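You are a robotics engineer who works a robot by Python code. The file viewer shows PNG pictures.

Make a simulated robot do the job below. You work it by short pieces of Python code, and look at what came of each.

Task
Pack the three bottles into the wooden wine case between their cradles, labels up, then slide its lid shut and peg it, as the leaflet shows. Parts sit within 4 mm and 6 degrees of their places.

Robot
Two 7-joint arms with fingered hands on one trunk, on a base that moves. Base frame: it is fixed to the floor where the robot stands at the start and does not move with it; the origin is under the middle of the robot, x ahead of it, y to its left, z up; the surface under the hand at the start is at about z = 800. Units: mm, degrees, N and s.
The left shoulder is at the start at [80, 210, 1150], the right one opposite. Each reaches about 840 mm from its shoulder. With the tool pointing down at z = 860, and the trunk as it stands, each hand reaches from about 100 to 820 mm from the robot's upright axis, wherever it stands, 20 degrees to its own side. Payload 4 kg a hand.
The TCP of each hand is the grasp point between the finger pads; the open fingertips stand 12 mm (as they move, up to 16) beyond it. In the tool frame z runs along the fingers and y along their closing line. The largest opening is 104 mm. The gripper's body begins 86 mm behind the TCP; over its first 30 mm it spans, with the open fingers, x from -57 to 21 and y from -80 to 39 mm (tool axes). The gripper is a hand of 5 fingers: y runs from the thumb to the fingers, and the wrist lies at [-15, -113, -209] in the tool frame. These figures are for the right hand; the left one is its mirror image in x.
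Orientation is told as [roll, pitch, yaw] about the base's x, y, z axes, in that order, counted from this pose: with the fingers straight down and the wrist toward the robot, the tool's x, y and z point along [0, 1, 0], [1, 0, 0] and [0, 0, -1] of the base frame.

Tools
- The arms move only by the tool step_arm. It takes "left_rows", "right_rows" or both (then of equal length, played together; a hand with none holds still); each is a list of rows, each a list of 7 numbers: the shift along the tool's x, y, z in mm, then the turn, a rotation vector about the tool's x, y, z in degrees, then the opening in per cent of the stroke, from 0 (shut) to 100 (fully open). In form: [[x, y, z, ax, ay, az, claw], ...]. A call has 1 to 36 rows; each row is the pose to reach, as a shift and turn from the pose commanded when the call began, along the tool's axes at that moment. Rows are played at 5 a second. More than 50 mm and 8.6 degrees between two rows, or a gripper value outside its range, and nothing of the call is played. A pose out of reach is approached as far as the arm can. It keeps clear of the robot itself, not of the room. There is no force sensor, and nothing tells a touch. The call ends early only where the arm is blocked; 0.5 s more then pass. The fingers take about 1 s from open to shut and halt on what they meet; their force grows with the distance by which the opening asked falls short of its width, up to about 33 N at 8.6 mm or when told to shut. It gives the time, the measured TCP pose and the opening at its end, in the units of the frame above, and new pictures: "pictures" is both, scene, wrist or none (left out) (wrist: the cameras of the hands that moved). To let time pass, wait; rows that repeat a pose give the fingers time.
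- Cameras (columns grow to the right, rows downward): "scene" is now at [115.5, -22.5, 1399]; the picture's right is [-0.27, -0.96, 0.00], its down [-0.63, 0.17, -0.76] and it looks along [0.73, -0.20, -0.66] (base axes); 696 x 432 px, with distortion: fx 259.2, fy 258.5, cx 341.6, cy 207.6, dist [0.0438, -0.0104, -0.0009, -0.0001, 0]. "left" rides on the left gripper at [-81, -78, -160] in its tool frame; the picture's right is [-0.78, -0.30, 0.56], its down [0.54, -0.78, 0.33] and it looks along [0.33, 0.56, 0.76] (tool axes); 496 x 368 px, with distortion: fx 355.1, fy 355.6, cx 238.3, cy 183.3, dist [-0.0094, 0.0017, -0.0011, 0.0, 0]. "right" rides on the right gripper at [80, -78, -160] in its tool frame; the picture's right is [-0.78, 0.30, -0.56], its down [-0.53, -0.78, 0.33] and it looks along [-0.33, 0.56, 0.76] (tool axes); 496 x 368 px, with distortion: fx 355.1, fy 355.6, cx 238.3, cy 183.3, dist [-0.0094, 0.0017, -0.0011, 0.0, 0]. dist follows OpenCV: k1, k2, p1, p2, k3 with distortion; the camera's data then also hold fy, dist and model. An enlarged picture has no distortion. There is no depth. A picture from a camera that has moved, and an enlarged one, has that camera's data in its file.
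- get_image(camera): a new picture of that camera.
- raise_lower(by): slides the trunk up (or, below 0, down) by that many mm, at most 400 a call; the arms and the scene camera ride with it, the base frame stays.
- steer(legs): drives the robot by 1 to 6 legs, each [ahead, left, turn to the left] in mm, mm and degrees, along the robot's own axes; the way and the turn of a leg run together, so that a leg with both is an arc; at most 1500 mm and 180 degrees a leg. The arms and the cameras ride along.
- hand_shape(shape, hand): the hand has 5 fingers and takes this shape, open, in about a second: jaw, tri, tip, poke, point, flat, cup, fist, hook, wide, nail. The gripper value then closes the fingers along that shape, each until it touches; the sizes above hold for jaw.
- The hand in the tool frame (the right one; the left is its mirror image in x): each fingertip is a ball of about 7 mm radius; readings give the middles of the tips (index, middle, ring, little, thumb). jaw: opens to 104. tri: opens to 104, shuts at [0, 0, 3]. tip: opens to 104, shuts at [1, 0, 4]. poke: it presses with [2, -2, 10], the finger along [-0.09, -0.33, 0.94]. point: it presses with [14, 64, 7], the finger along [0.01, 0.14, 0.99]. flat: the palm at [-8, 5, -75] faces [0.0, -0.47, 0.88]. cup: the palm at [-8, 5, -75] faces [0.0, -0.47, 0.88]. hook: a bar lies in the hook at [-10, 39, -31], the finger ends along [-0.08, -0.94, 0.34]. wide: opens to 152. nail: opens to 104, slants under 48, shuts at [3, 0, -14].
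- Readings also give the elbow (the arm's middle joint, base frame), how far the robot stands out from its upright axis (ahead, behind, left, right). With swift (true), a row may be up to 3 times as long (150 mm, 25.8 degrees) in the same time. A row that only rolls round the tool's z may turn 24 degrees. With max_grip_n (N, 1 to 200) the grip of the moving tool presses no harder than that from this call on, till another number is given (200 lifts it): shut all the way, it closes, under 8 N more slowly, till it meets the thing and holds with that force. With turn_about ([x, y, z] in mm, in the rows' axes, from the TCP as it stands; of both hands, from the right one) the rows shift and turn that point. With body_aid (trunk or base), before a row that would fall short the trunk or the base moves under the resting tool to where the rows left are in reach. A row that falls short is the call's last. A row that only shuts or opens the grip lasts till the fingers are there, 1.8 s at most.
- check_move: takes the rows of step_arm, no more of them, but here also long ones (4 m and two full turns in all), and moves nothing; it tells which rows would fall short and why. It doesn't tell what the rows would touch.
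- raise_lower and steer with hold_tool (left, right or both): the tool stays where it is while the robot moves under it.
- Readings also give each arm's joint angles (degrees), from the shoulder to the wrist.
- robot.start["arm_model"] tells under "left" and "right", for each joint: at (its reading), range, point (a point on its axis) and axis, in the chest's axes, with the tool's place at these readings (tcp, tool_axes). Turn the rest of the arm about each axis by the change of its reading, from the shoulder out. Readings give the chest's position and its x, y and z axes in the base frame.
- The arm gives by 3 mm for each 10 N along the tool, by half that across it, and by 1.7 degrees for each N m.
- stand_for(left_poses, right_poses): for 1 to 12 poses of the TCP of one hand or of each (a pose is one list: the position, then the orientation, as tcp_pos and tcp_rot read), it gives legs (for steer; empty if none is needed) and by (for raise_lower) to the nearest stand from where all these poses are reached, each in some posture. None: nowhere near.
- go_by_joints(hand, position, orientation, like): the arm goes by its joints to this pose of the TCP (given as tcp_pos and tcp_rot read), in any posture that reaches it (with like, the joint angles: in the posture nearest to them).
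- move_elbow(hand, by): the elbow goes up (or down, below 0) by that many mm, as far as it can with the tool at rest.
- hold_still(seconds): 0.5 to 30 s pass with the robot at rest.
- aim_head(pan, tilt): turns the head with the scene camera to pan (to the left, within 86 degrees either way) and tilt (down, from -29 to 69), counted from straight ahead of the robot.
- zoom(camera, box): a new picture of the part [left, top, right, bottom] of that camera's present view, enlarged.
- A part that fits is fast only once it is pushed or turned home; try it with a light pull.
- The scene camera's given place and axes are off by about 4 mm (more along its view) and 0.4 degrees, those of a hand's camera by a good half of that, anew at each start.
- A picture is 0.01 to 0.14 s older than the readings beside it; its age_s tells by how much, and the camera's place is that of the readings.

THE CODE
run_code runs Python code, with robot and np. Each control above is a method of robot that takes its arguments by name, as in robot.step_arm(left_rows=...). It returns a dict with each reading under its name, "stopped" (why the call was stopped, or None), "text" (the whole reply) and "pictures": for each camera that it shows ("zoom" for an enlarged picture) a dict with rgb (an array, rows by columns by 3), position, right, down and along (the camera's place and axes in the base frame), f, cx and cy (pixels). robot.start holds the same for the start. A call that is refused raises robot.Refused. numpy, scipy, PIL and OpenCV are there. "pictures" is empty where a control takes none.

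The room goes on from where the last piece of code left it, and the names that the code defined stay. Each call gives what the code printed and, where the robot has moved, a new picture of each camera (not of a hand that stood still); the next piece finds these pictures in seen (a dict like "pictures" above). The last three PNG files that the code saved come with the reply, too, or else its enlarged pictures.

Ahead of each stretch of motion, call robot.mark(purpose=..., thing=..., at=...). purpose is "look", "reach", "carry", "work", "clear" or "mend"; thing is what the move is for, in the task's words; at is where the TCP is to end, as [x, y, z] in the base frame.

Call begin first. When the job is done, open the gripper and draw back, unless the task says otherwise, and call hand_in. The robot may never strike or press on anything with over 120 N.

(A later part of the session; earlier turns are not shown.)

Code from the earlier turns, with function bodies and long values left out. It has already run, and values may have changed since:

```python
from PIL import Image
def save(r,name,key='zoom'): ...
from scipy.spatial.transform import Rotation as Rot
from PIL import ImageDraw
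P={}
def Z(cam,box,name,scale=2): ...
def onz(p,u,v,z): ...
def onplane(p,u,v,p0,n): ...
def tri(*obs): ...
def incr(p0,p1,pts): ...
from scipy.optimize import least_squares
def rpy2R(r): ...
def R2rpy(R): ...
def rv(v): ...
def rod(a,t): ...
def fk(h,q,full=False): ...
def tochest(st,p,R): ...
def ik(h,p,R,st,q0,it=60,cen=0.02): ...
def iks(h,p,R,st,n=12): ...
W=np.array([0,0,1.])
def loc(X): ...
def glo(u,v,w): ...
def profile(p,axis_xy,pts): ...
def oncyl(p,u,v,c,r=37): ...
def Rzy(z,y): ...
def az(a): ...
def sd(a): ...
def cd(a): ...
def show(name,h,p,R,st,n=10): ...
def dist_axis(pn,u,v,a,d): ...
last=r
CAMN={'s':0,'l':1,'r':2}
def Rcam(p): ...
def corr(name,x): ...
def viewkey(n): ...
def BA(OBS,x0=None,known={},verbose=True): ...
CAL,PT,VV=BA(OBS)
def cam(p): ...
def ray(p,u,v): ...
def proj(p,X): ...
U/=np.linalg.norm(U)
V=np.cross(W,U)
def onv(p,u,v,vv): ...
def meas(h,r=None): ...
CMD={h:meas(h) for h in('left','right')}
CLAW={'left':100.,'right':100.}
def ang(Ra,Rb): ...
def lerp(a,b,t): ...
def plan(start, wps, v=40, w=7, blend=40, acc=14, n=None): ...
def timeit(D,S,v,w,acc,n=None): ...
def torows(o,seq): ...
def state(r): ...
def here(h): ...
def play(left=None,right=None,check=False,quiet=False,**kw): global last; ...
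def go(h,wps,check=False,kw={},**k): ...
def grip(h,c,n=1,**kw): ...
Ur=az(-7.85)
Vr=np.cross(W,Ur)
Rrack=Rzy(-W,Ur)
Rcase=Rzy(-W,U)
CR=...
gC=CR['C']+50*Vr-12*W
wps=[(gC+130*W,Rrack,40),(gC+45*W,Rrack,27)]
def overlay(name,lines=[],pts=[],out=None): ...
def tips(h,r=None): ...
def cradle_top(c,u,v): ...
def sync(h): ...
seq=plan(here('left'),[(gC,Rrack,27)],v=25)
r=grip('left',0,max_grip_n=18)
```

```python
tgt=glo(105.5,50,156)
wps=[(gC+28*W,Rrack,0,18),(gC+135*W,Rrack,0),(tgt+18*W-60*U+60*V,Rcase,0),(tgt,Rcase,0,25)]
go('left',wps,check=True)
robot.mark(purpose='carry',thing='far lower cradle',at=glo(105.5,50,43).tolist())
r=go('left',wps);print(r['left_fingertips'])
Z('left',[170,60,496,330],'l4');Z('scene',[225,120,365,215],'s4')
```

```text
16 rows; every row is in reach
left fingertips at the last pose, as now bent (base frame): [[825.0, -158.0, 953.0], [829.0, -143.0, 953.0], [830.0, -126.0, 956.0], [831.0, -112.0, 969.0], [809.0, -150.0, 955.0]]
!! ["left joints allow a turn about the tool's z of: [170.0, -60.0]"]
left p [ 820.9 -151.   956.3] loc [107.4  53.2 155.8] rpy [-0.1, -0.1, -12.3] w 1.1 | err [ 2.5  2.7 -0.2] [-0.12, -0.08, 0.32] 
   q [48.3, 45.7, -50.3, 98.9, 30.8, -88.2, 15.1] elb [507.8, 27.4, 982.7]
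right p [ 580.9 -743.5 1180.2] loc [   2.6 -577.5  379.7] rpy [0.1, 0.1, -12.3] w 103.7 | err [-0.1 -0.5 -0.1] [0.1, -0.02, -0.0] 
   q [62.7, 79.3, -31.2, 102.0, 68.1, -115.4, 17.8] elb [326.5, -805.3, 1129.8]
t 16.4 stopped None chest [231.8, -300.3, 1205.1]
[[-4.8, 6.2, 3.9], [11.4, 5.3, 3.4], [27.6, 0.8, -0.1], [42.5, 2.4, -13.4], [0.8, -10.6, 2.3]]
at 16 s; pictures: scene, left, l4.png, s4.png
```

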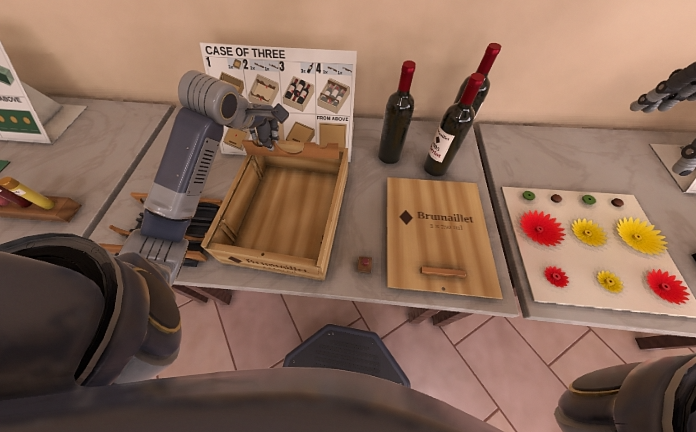

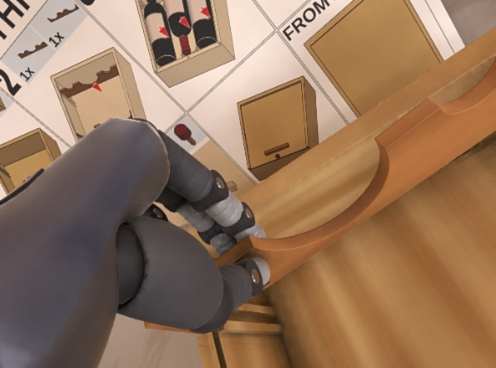

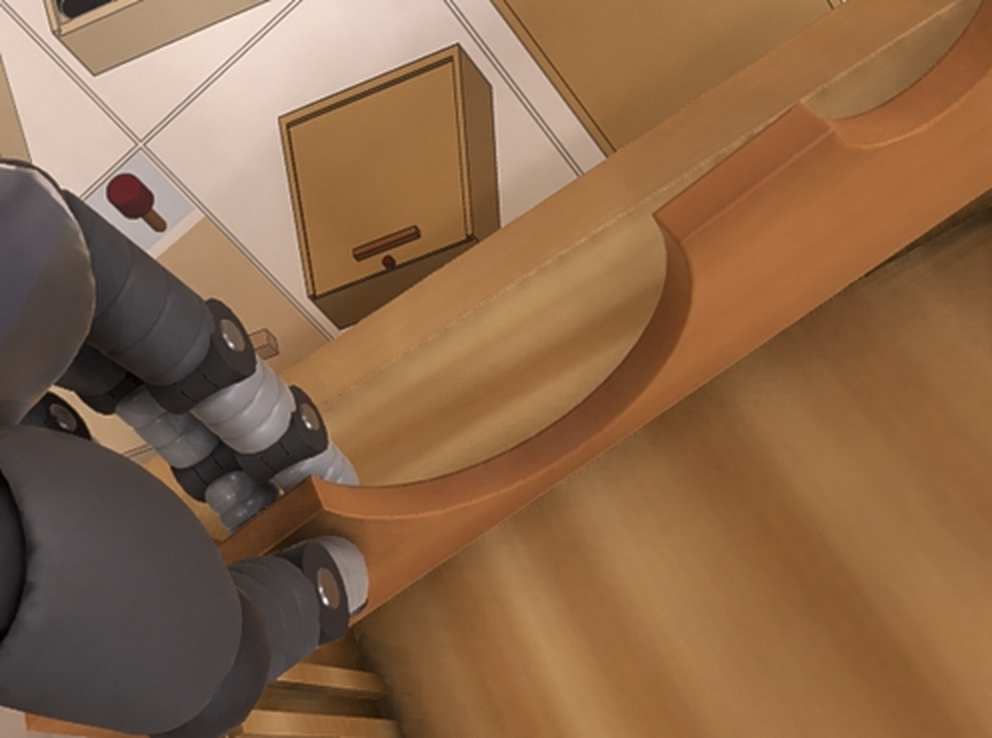

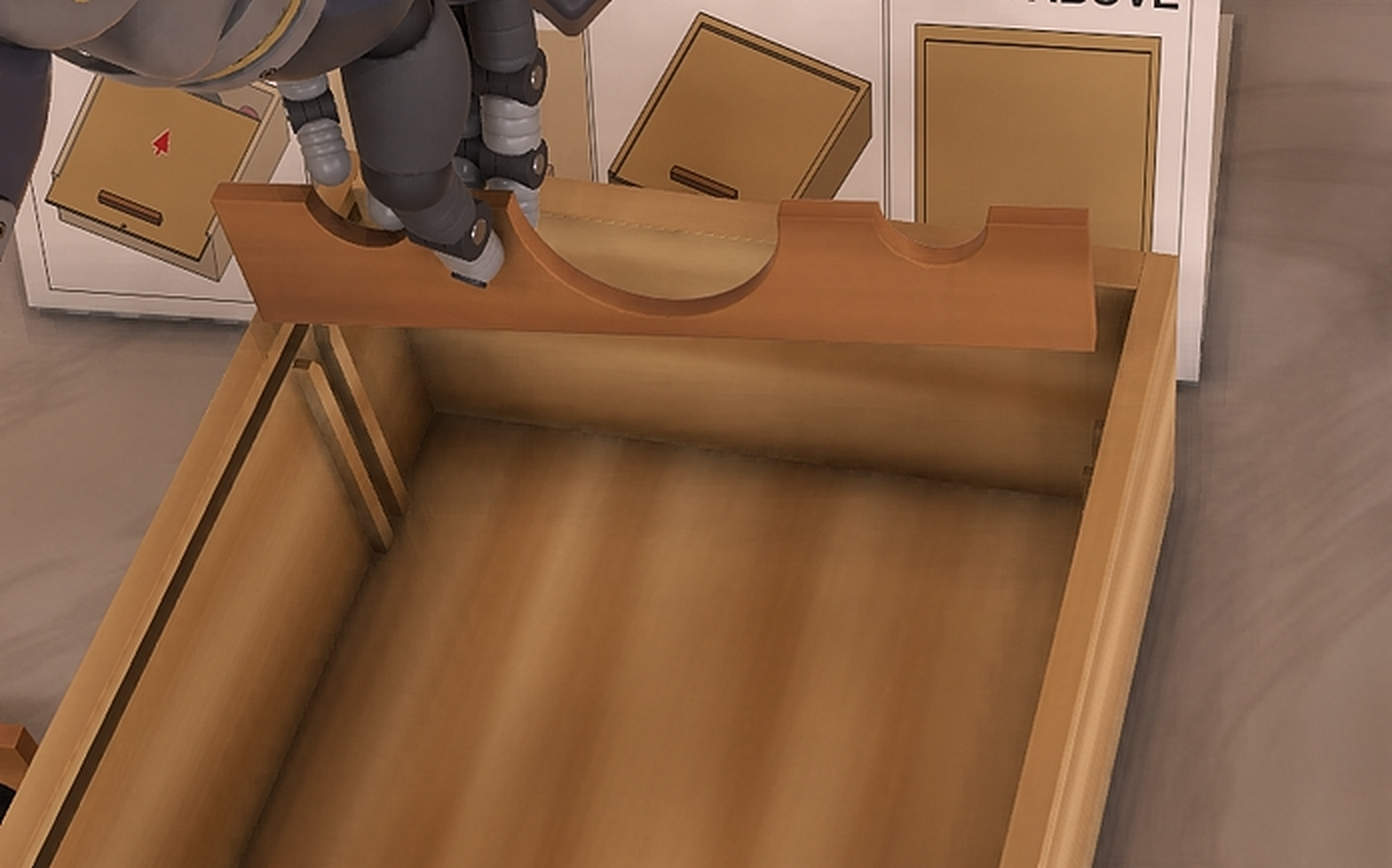

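```python
def fitpose(obs,p0,R0_,verbose=True):
    def res(x):
        R=rv(x[3:6])@R0_;p=p0+x[:3]
        return np.concatenate([proj(pn,p+R@np.array(m,float))-[u,v] for m,pn,u,v in obs]+[x[:6]*0.01])
    s=least_squares(res,np.zeros(6),loss='soft_l1',f_scale=2);x=s.x
    if verbose: print('res',np.round(s.fun[:-6]).astype(int).tolist())
    return p0+x[:3],rv(x[3:6])@R0_
RC=np.c_[U,V,W]
def rep(p,R): print('loc',loc(p),'rot(u,v,w)',np.round(np.degrees(Rot.from_matrix(RC.T@R).as_rotvec()),2).tolist())
obs=[((-4,122.2,0),'s4',211,200),((-4,122.2,-45),'s4',263,321),((-4,-122.2,0),'s4',1089,224),((-4,-122.2,-45),'s4',1094,351),((4,122.2,0),'s4',219,183),((4,-122.2,0),'s4',1088,208),((4,-37.5,0),'s4',782,199),
((4,37.5,0),'l4',312,476),((-4,37.5,0),'l4',324,510),((4,-37.5,0),'l4',653,214),((-4,-37.5,0),'l4',681,245),((4,-64.5,0),'l4',799,102),((-4,-64.5,0),'l4',830,127)]
pc,Rc_=fitpose(obs,glo(104,0,165),RC);rep(pc,Rc_)
pc2,Rc2=fitpose(obs[:7],glo(104,0,165),RC);rep(pc2,Rc2)
print('BRt',proj('s4',PT['BRt']),'(1177,256)','BRi',proj('s4',PT['BRi']),'(1135,289)','rail',proj('s4',glo(92.7,117.8,97.4)),'(308,368)')
r=robot.get_image(camera='left');print(r['text'])
def caselines():
    L=[[glo(a*170.4,b*133,110.2) for a,b in[(1,1),(1,-1),(-1,-1),(-1,1),(1,1)]],[glo(-170.4,122.8,110.2),glo(154.9,122.8,110.2),glo(154.9,-122.8,110.2),glo(-170.4,-122.8,110.2)],[glo(-154.9,122.8,97.3),glo(-154.9,-122.8,97.3)]]
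    for su in(-1,1):
        for sv in(-1,1):
            for d in(-4.65,4.65): L.append([glo(su*103.7+d,sv*117.8,92.5),glo(su*103.7+d,sv*117.8,8)])
    return L
def box(p,R,hx,hy,z0,z1):
    c=lambda z:[p+R@[a*hx,b*hy,z] for a,b in[(1,1),(1,-1),(-1,-1),(-1,1),(1,1)]]
    return [c(z0),c(z1)]
overlay('s4',caselines()+box(pc,Rc_,4,122.2,0,-45),tips('left'));overlay('l4',caselines()+box(pc,Rc_,4,122.2,0,-45),tips('left'))
```

```text
res [-3, 1, -1, 2, -4, 2, -1, 0, -2, -1, 0, -1, -2, -1, 3, -5, 5, -4, -1, -1, -1, 0, 0, -1, 4, 3]
loc [109.6   5.6 167.4] rot(u,v,w) [-2.53, 3.91, 5.05]
res [0, 0, 0, 1, -2, 3, 0, -1, 0, -1, 2, -1, 0, -1]
loc [111.6   5.6 165.4] rot(u,v,w) [-2.03, 4.12, 5.52]
BRt [1175.8  257.2] (1177,256) BRi [1133.9  290.8] (1135,289) rail [306.8 370.5] (308,368)
taken
at 16 s; pictures: s4.png, l4.png
```

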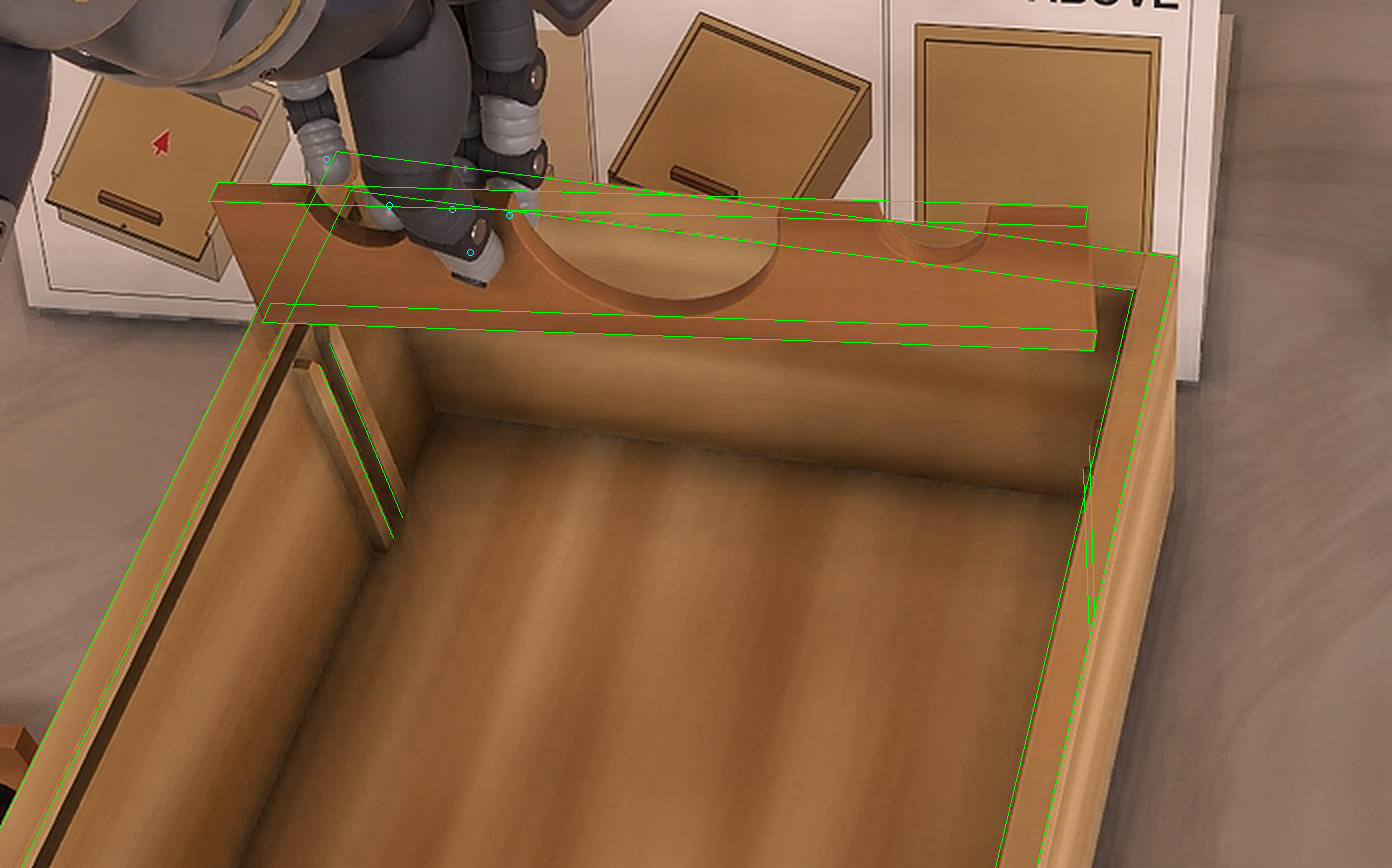

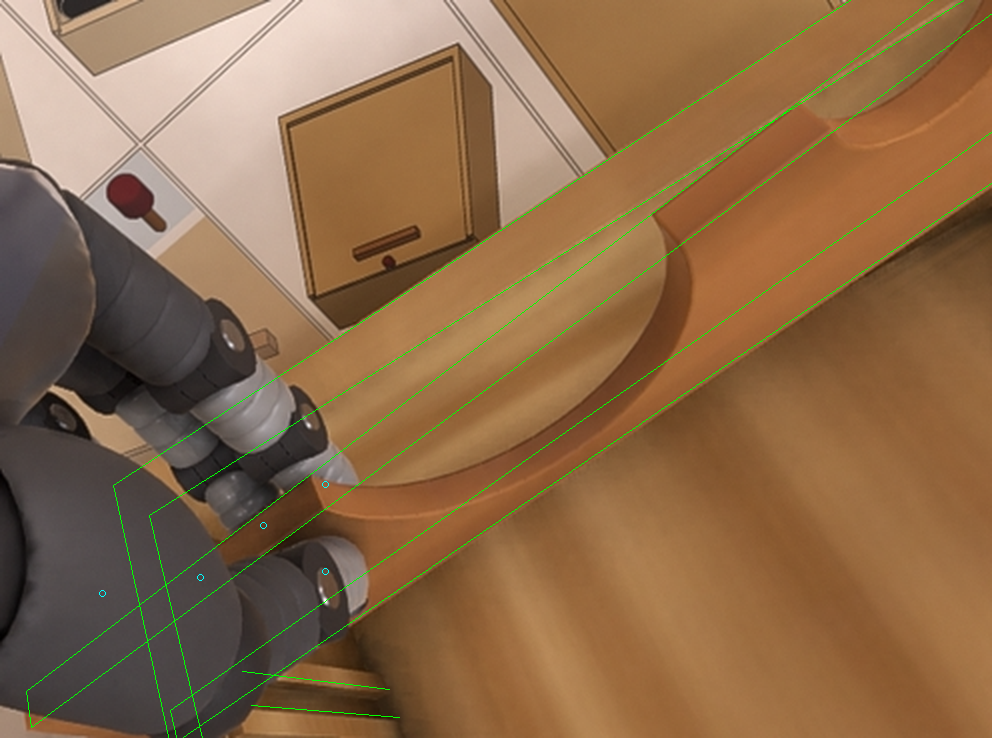

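```python
def handfor(h,pobj,Robj,pt,Rt):
    p,R=meas(h);dR=Rt@Robj.T
    return pt+dR@(p-pobj),dR@R
sync('left')
p,R=handfor('left',pc,Rc_,glo(103.7,0,158.5),RC)
r=go('left',[(p,R,0)],v=10,w=3)
Z('left',[100,250,340,368],'l5');Z('scene',[225,120,365,215],'s5');Z('left',[170,60,496,330],'l5b')
```

```text
!! ["left joints allow a turn about the tool's z of: [180.0, -70.0]"]
left p [ 818.3 -156.5  950.3] loc [106.   47.2 149.8] rpy [2.7, -3.9, -17.5] w 1.1 | err [-0.6 -0.7  0.7] [0.11, -0.03, -0.04] 
   q [50.5, 42.5, -52.6, 101.8, 29.2, -83.7, 9.7] elb [495.9, 22.8, 975.4]
right p [ 581.  -743.5 1180.2] loc [   2.7 -577.4  379.7] rpy [0.1, 0.1, -12.3] w 103.7 | err [ 0.  -0.5 -0.1] [0.1, -0.02, -0.0] 
   q [62.7, 79.3, -31.2, 102.0, 68.1, -115.4, 17.8] elb [330.0, -803.7, 1131.7]
t 17.6 stopped None chest [231.8, -300.2, 1205.1]
at 18 s; pictures: scene, left, l5.png, s5.png, l5b.png
```

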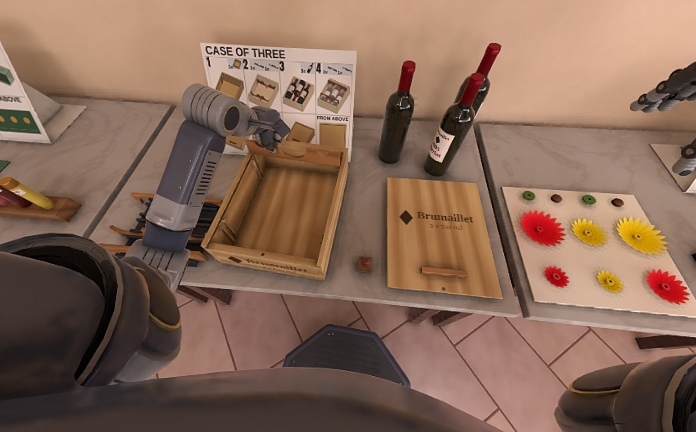

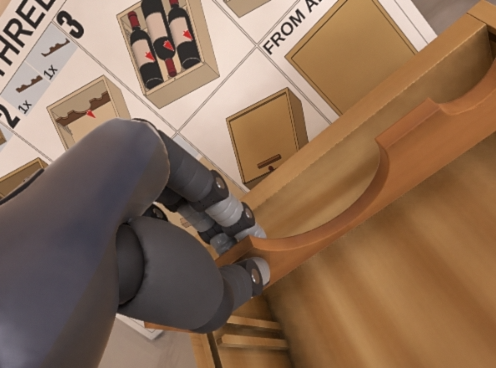

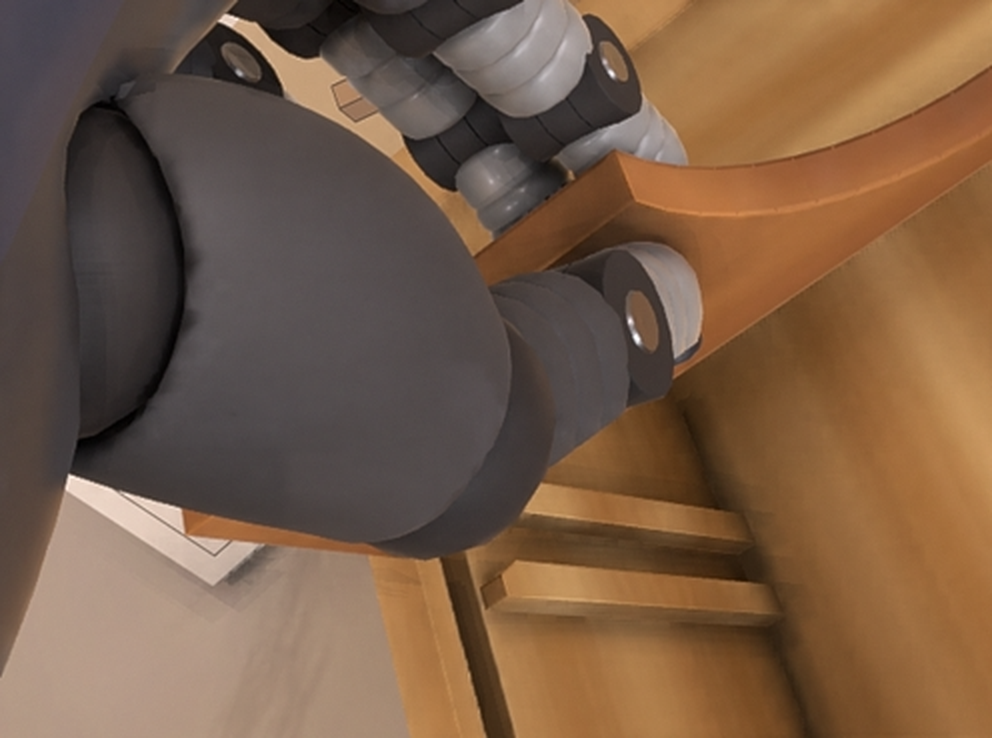

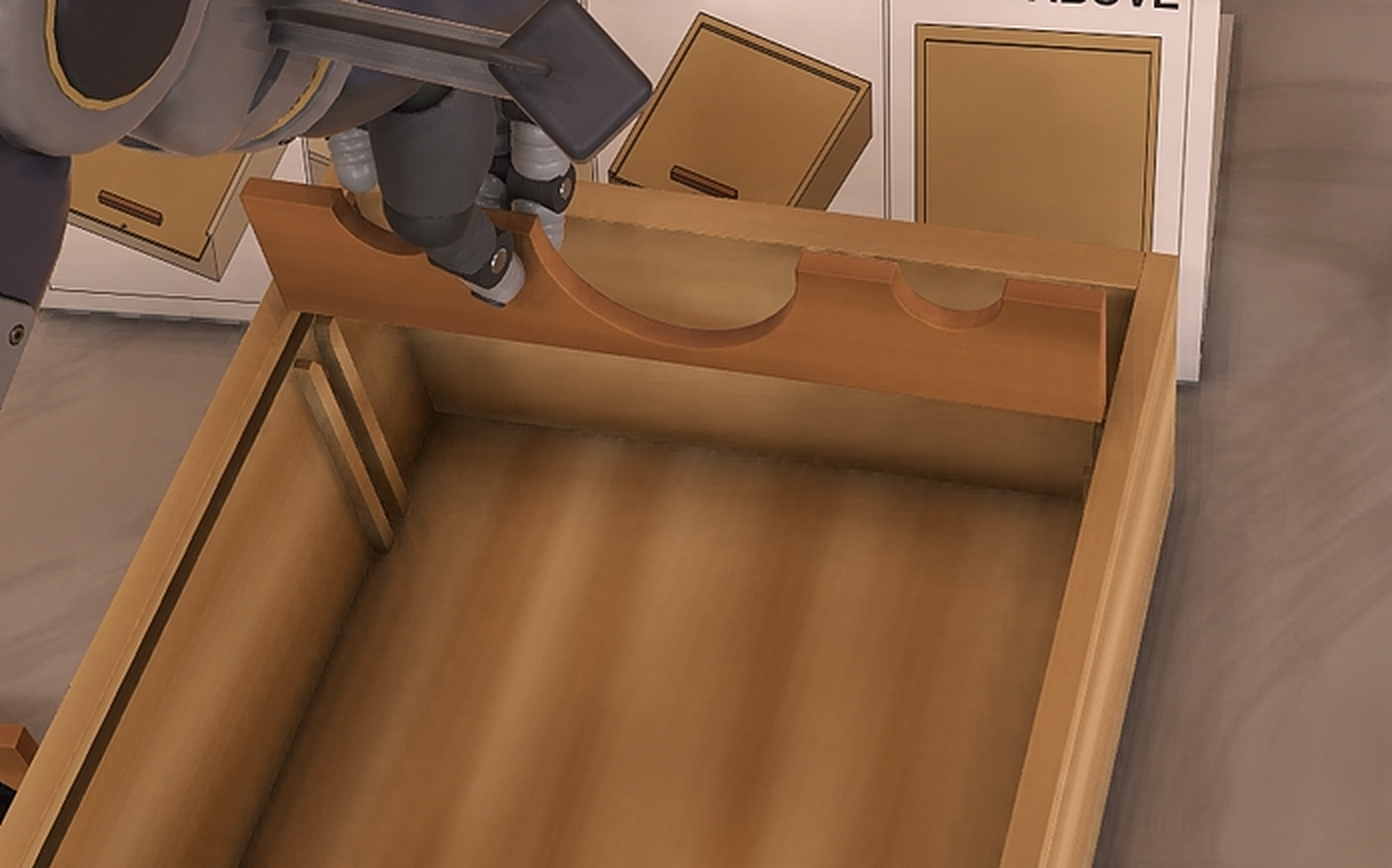

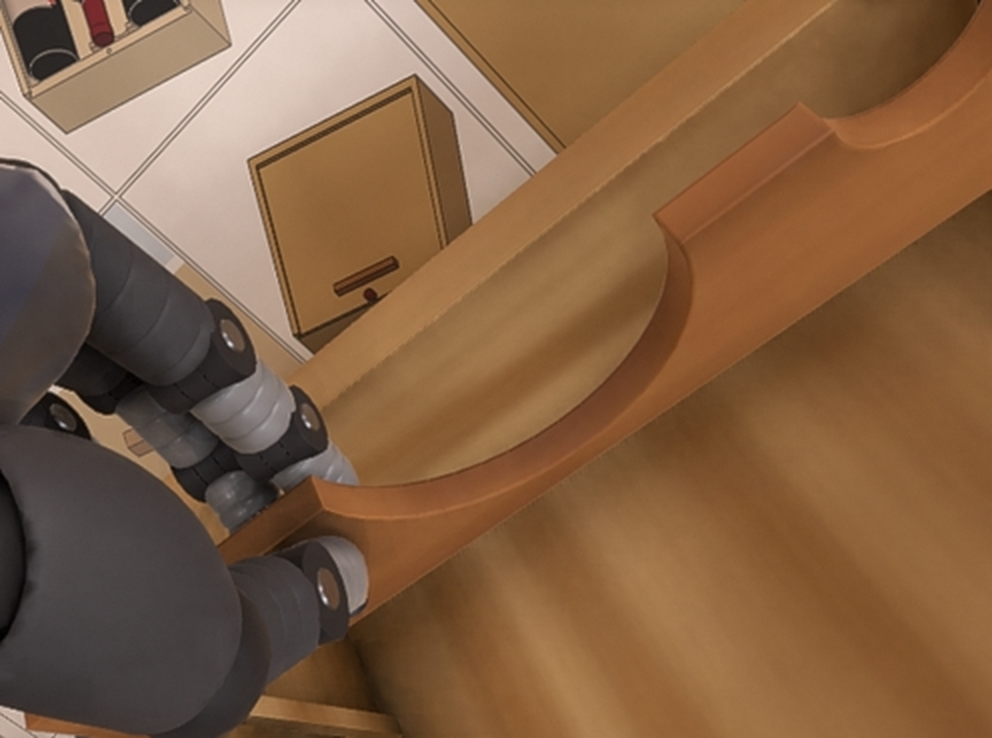

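```python
ADJ={}
def cam(p):
    if not isinstance(p,str): return p
    x=CAL.copy();k=CAMN[p[0]];x[6*k:6*k+6]+=ADJ.get(viewkey(p),0);return corr(p,x)
def anchor(obs,sp=.6,sr=.1):
    vk=viewkey(obs[0][1])
    def res(x):
        ADJ[vk]=x
        return np.concatenate([(proj(pn,X)-[u,v])/1.5 for X,pn,u,v in obs]+[x/np.r_[sp,sp,sp,sr,sr,sr]])
    s=least_squares(res,np.zeros(6));ADJ[vk]=s.x;print('anchor',np.round(s.x,2).tolist(),np.round(s.fun[:-6]*1.5,1))
anchor([(PT['BRt'],'s5',1177,256),(PT['BRi'],'s5',1135,289),(glo(92.7,117.8,97.4),'s5',308,368),(glo(92.7,117.8,8),'s5',386,553)])
anchor([(glo(92.7,117.8,97.4),'l5',510,582),(glo(96.2,117.8,97.4),'l5',515,561),(glo(92.7,122.8,97.4),'l5',486,609),(glo(92.7,117.8,8),'l5',779,617),(glo(108.3,117.8,8),'l5',753,543)])
print(viewkey('l5'),viewkey('l5b'))
obs=[((-4,122.2,0),'s5',240,196),((-4,122.2,-45),'s5',287,310),((-4,-122.2,0),'s5',1101,311),((-4,-122.2,-45),'s5',1102,422),((4,122.2,0),'s5',248,178),((4,-122.2,0),'s5',1105,291),((4,-37.5,0),'s5',803,251),
((4,37.5,0),'l5b',312,476),((-4,37.5,0),'l5b',324,510),((4,-37.5,0),'l5b',653,214),((-4,-37.5,0),'l5b',681,245),((4,-64.5,0),'l5b',799,102),((-4,-64.5,0),'l5b',830,127),((-4,122.2,0),'l5',186,536)]
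pc,Rc_=fitpose(obs,glo(104,0,160),RC);rep(pc,Rc_)
pc2,Rc2=fitpose(obs[:7],glo(104,0,160),RC);rep(pc2,Rc2)
for a in(122.2,-122.2): print(loc(pc+Rc_@[0,a,-45]),loc(pc2+Rc2@[0,a,-45]))
Z('scene',[315,140,360,185],'s5r')
```

```text
anchor [-0.1, 0.08, 0.15, -0.02, 0.01, -0.02] [-0.4 -0.2 -0.4  0.4 -0.7  0.8  1.5 -0.9]
anchor [0.02, 0.67, -1.0, 0.14, 0.08, -0.26] [ 1.1  6.9 -9.8  7.4  3.8 -6.2  4.6 -5.8  1.6 -3.7]
('l', np.float64(707.8), np.float64(-213.5), np.float64(1101.2)) ('l', np.float64(707.8), np.float64(-213.5), np.float64(1101.2))
res [-5, -1, -5, 1, 0, -3, -1, -1, -3, -3, 1, -4, -2, -4, 3, -4, 5, -3, 0, 1, -1, 1, 1, 1, 4, 4, 2, 0]
loc [102.9  -1.3 160.7] rot(u,v,w) [0.44, 1.08, 0.34]
res [-1, 1, 0, 0, 0, 1, -1, 0, 1, -1, 1, -1, 0, -1]
loc [104.4  -0.9 158. ] rot(u,v,w) [0.5, 0.02, 0.19]
[101.4 121.3 116.7] [104.  121.7 114.1]
[ 102.8 -123.1  114.8] [ 104.8 -122.7  112. ]
at 18 s; pictures: s5r.png
```

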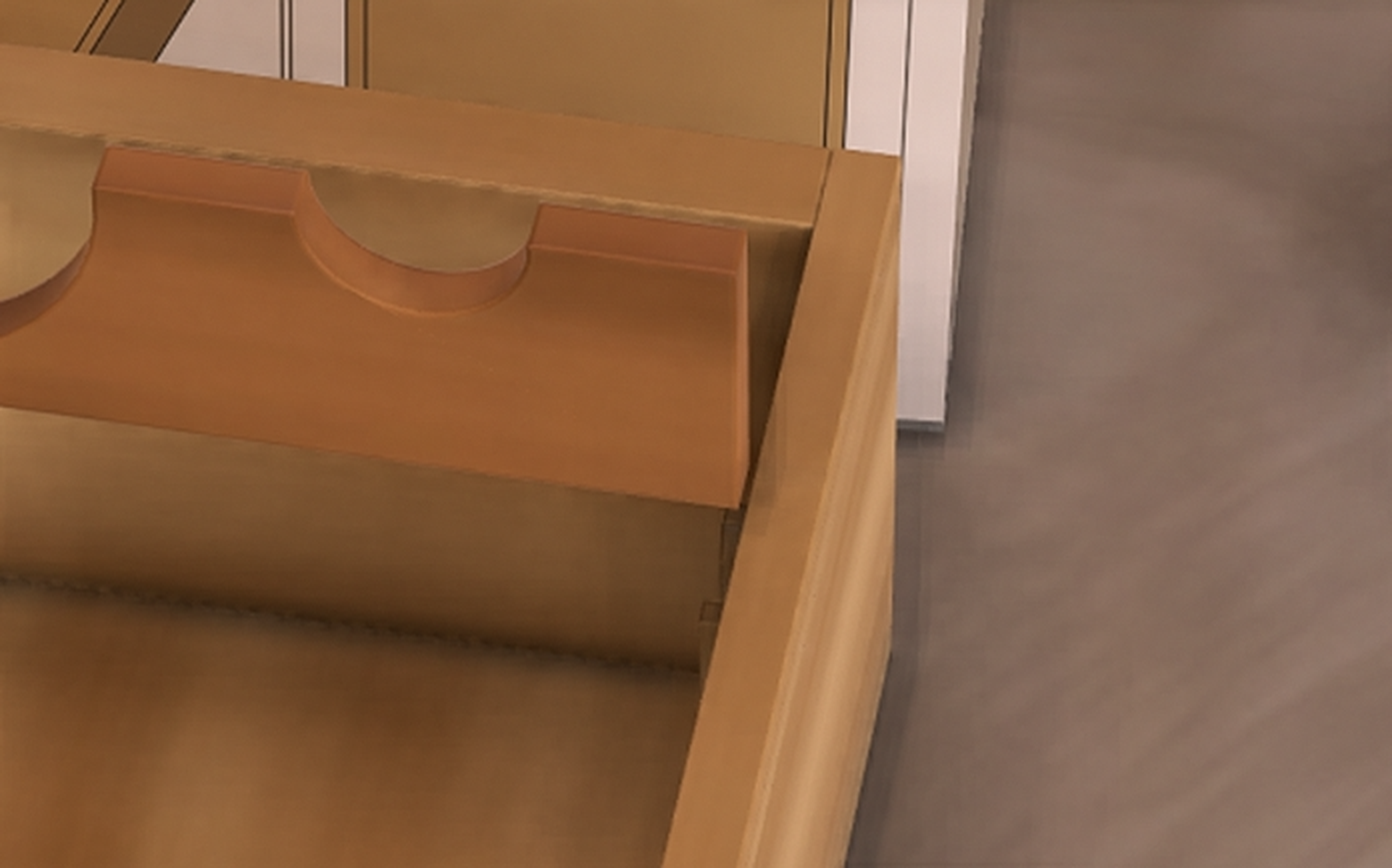

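```python
ADJ.pop(viewkey('l5'))
pc=(pc+pc2)/2;Rc_=rv(RC@[0.47,0.5,0.25])@RC
sync('left')
p,R=handfor('left',pc,Rc_,glo(103.7,0.05,157),RC)
Hc=(R.T@(glo(103.7,0,157)-p),R.T@RC)
r=go('left',[(p,R,0,3),(p-10*W,R,0,4)],v=10,w=3,blend=1)
def held(h,H): p,R=meas(h);return p+R@H[0],R@H[1]
rep(*held('left',Hc))
Z('scene',[225,120,365,215],'s5');overlay('s5',box(*held('left',Hc),4,122.2,0,-45))
Z('left',[100,250,340,368],'l5')
```

```text
!! ["left joints allow a turn about the tool's z of: [180.0, -70.0]"]
left p [ 818.7 -155.2  936.4] loc [106.1  48.6 135.9] rpy [2.5, -4.5, -17.4] w 1.4 | err [-0.1  0.3 -1.2] [0.2, -0.13, 0.34] 
   q [51.7, 40.0, -53.4, 101.5, 28.1, -81.2, 8.3] elb [484.1, 21.3, 965.9]
right p [ 580.9 -743.5 1180.2] loc [   2.6 -577.5  379.7] rpy [0.1, 0.1, -12.3] w 103.7 | err [-0.1 -0.5 -0.1] [0.1, -0.02, -0.0] 
   q [62.7, 79.3, -31.2, 102.0, 68.1, -115.4, 17.8] elb [330.0, -803.7, 1131.7]
t 18.9 stopped None chest [231.7, -300.3, 1205.1]
loc [103.8   0.2 145.7] rot(u,v,w) [0.22, -0.08, 0.34]
at 19 s; pictures: scene, left, s5.png, l5.png
```

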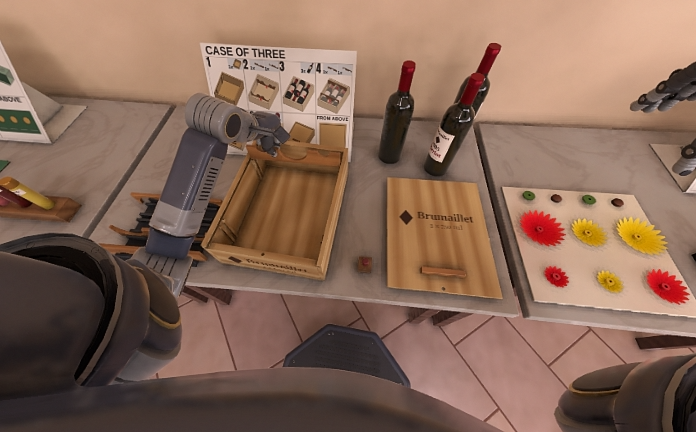

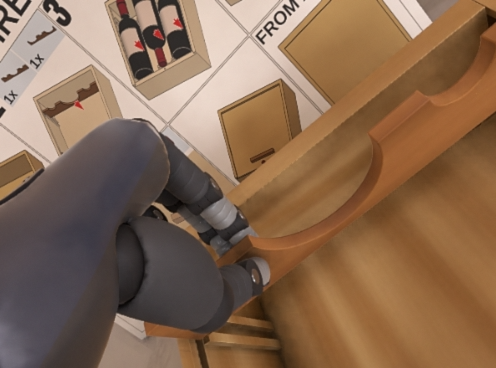

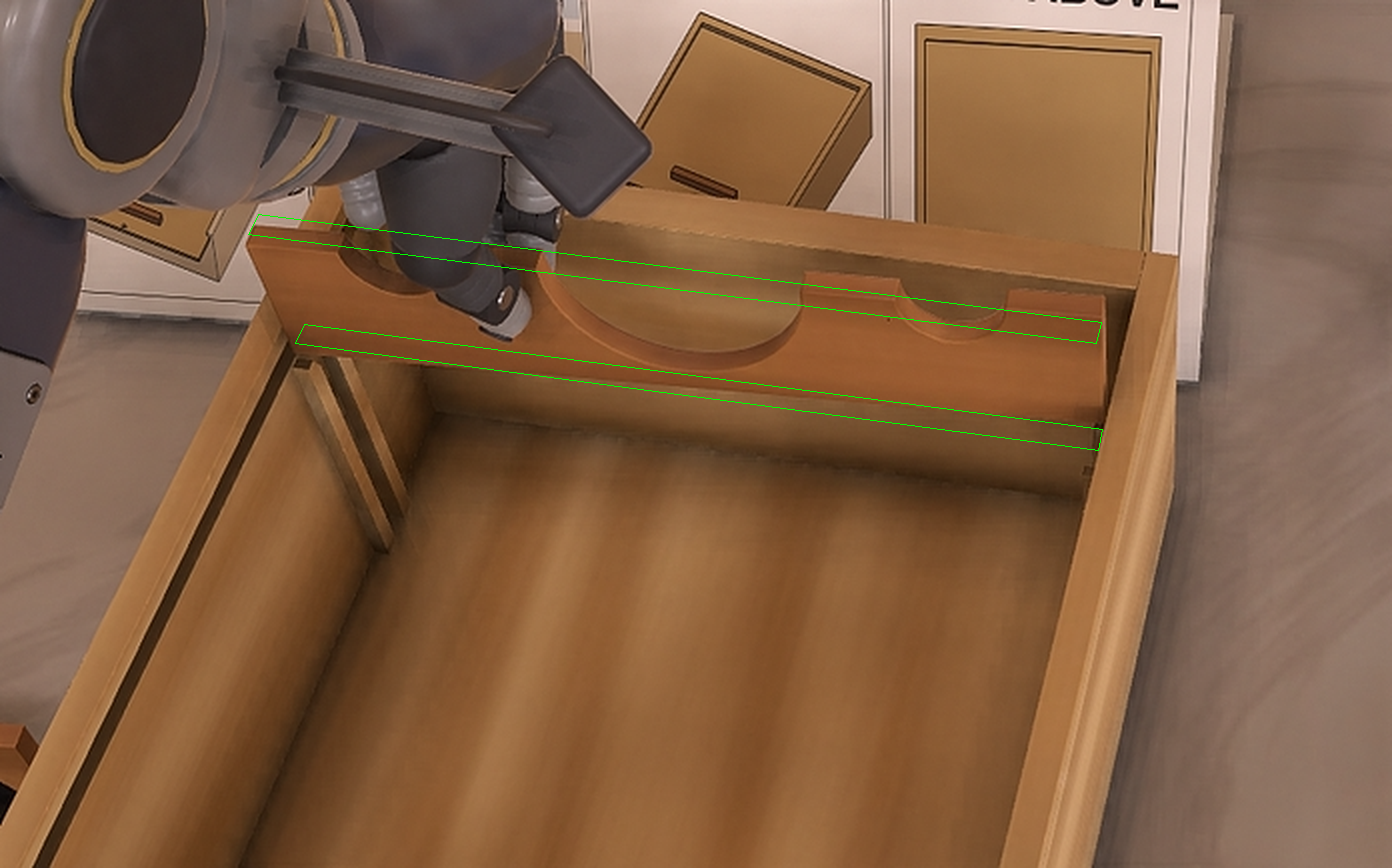

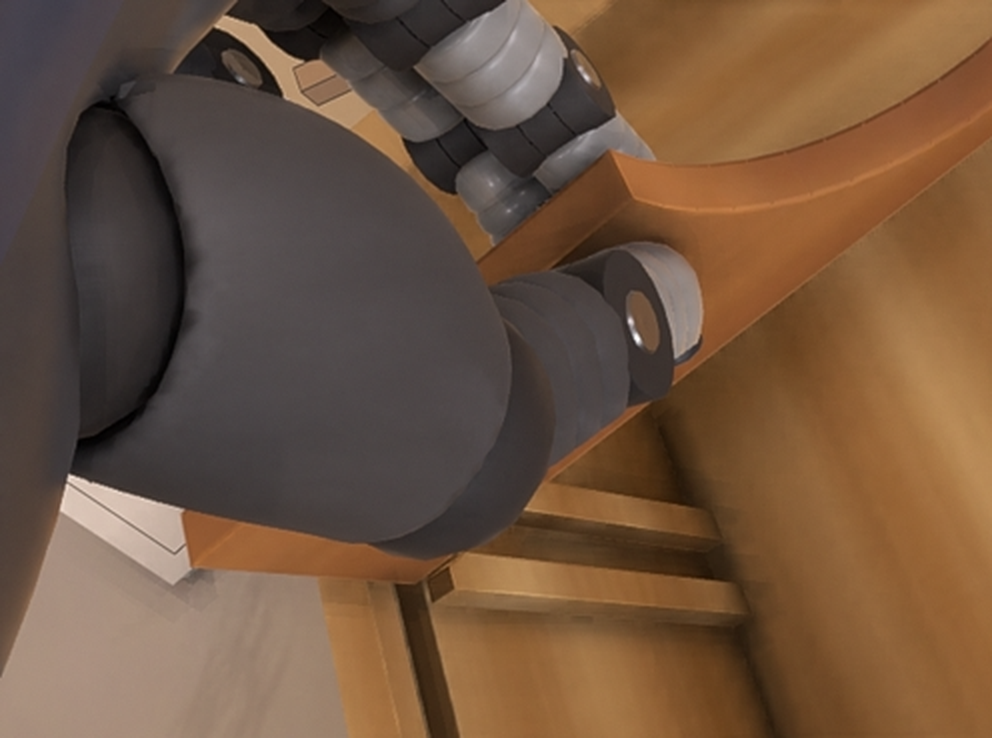

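```python
Z('scene',[315,140,360,185],'s5r');Z('left',[170,60,496,330],'l5b');Z('scene',[235,135,280,180],'s5l')
```

```text
at 19 s; pictures: s5r.png, l5b.png, s5l.png
```

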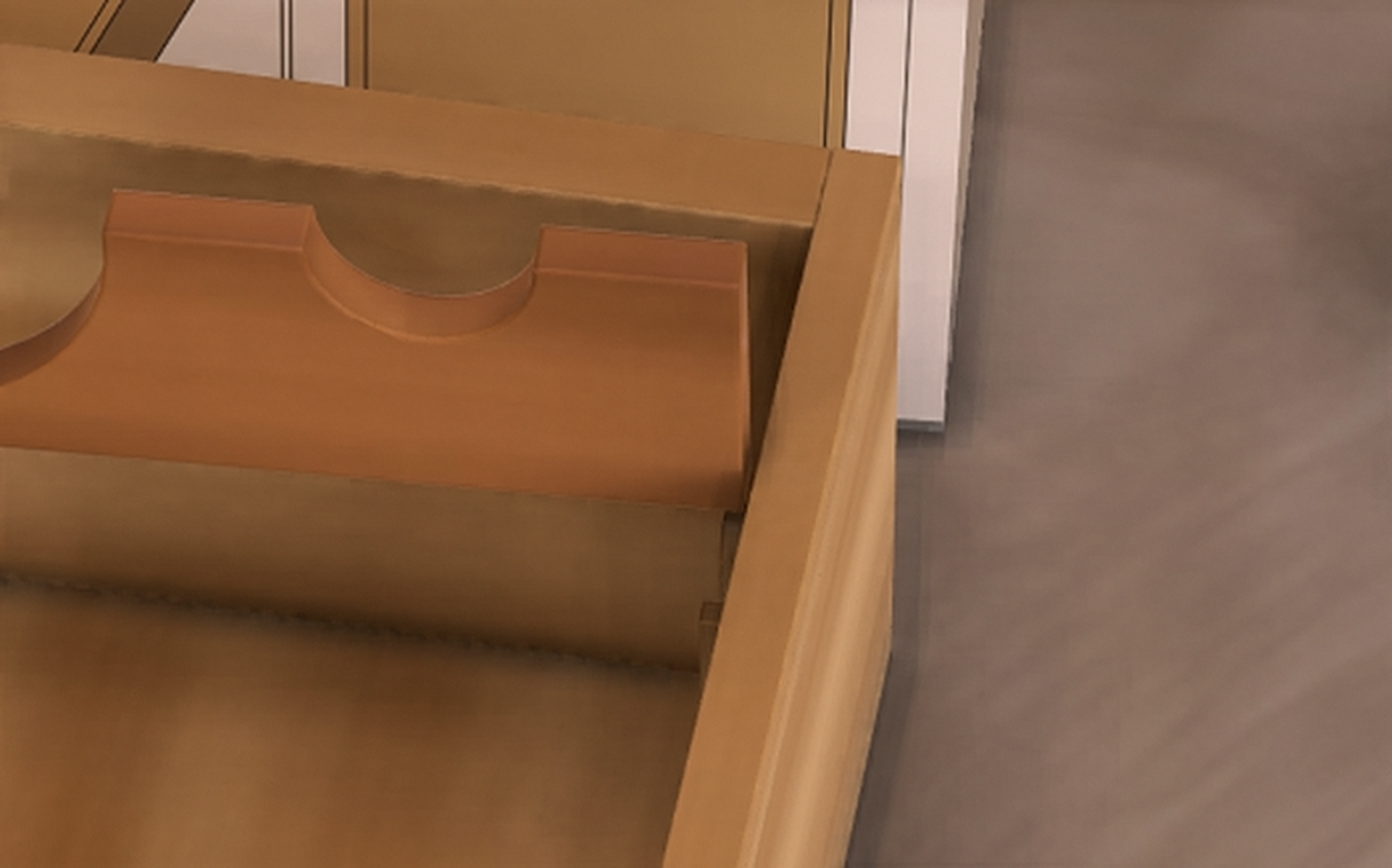

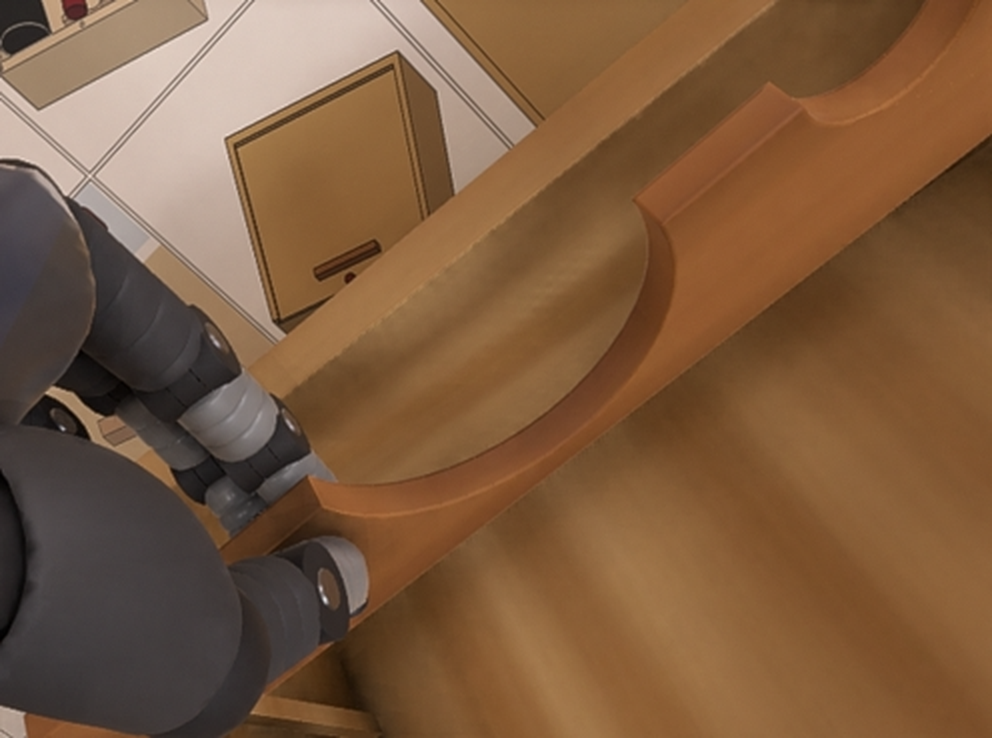

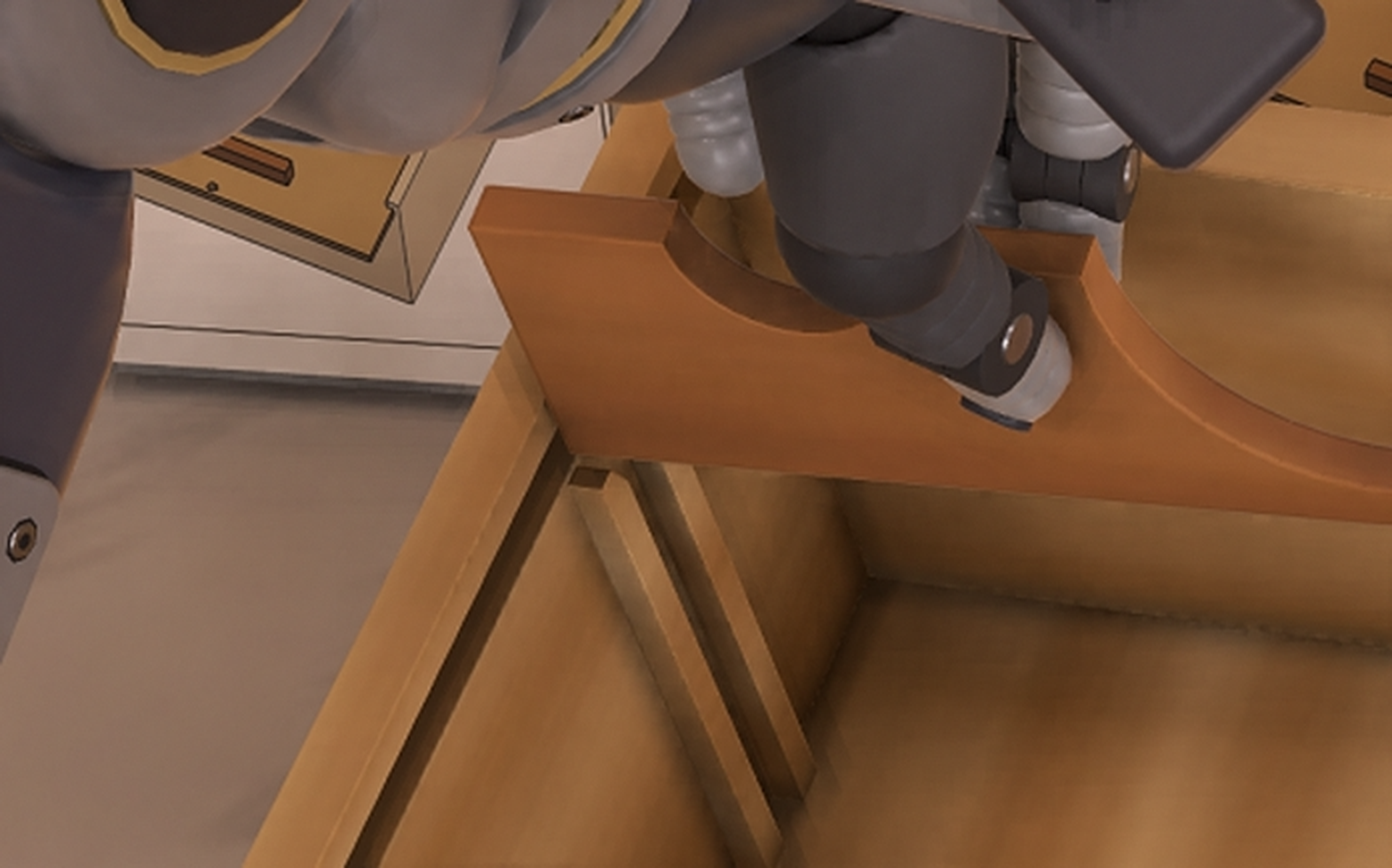

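```python
anchor([(PT['BRt'],'s5r',899,156),(PT['BRi'],'s5r',812,228),(glo(92.7,117.8,97.4),'s5l',601,490),(glo(92.7,122.8,97.4),'s5l',568,486)])
obs=[((-4,122.2,0),'s5l',470,227),((4,122.2,0),'s5l',486,186),((-4,122.2,-45),'s5l',574,455),((-4,-122.2,0),'s5r',739,286),((4,-122.2,0),'s5r',747,242),((-4,-122.2,-45),'s5r',743,514),((4,-37.5,0),'s5r',114,189),((4,37.5,0),'s5l',1093,236),
((4,37.5,0),'l5b',308,475),((-4,37.5,0),'l5b',322,509),((4,-37.5,0),'l5b',635,200),((-4,-37.5,0),'l5b',665,227),((4,-64.5,0),'l5b',769,82),((-4,-64.5,0),'l5b',803,104),((-4,122.2,0),'l5',192,569),((-4,122.2,-45),'l5',418,584)]
pc,Rc_=fitpose(obs,glo(104,0,150),RC);rep(pc,Rc_)
pc2,Rc2=fitpose(obs[:8],glo(104,0,150),RC);rep(pc2,Rc2)
for a in(122.2,-122.2): print(loc(pc+Rc_@[0,a,-45]),loc(pc2+Rc2@[0,a,-45]))
```

```text
anchor [-0.16, 0.0, 0.23, -0.02, -0.04, 0.05] [ 0.4  0.6 -1.1 -0.2  0.5  0.   0.1 -0.5]
res [-4, 2, -2, 0, -3, 3, 0, 1, 0, -1, 4, 0, -3, 0, 2, 0, 0, -1, 2, -2, -3, -1, -4, 1, 2, -1, 4, 3, 0, -3, -1, -1]
loc [104.5   0.3 147.5] rot(u,v,w) [-0.51, -0.37, 2.92]
res [-1, 1, 1, -1, -1, 1, 0, 1, -1, 0, 2, -1, -2, 0, 5, 0]
loc [106.2   0.8 145.7] rot(u,v,w) [-0.25, -0.4, 3.07]
[ 98.6 122.  101.4] [ 99.9 122.6 100.2]
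[ 111.  -122.1  103.6] [ 113.  -121.4  101.3]
at 19 s; pictures: none, as the robot has not moved
```

```python
print(last['left_fingertips'])
Z('left',[330,0,496,200],'l5c')
for n in('l5c','s5r','l5'): overlay(n,caselines()+box(pc,Rc_,4,122.2,0,-45))
```

```text
[[-1.3, 6.2, 4.1], [11.4, 5.3, 3.4], [28.2, -0.5, 0.0], [42.5, 2.4, -13.4], [0.8, -10.6, 2.3]]
at 19 s; pictures: l5c.png, s5r.png, l5.png
```

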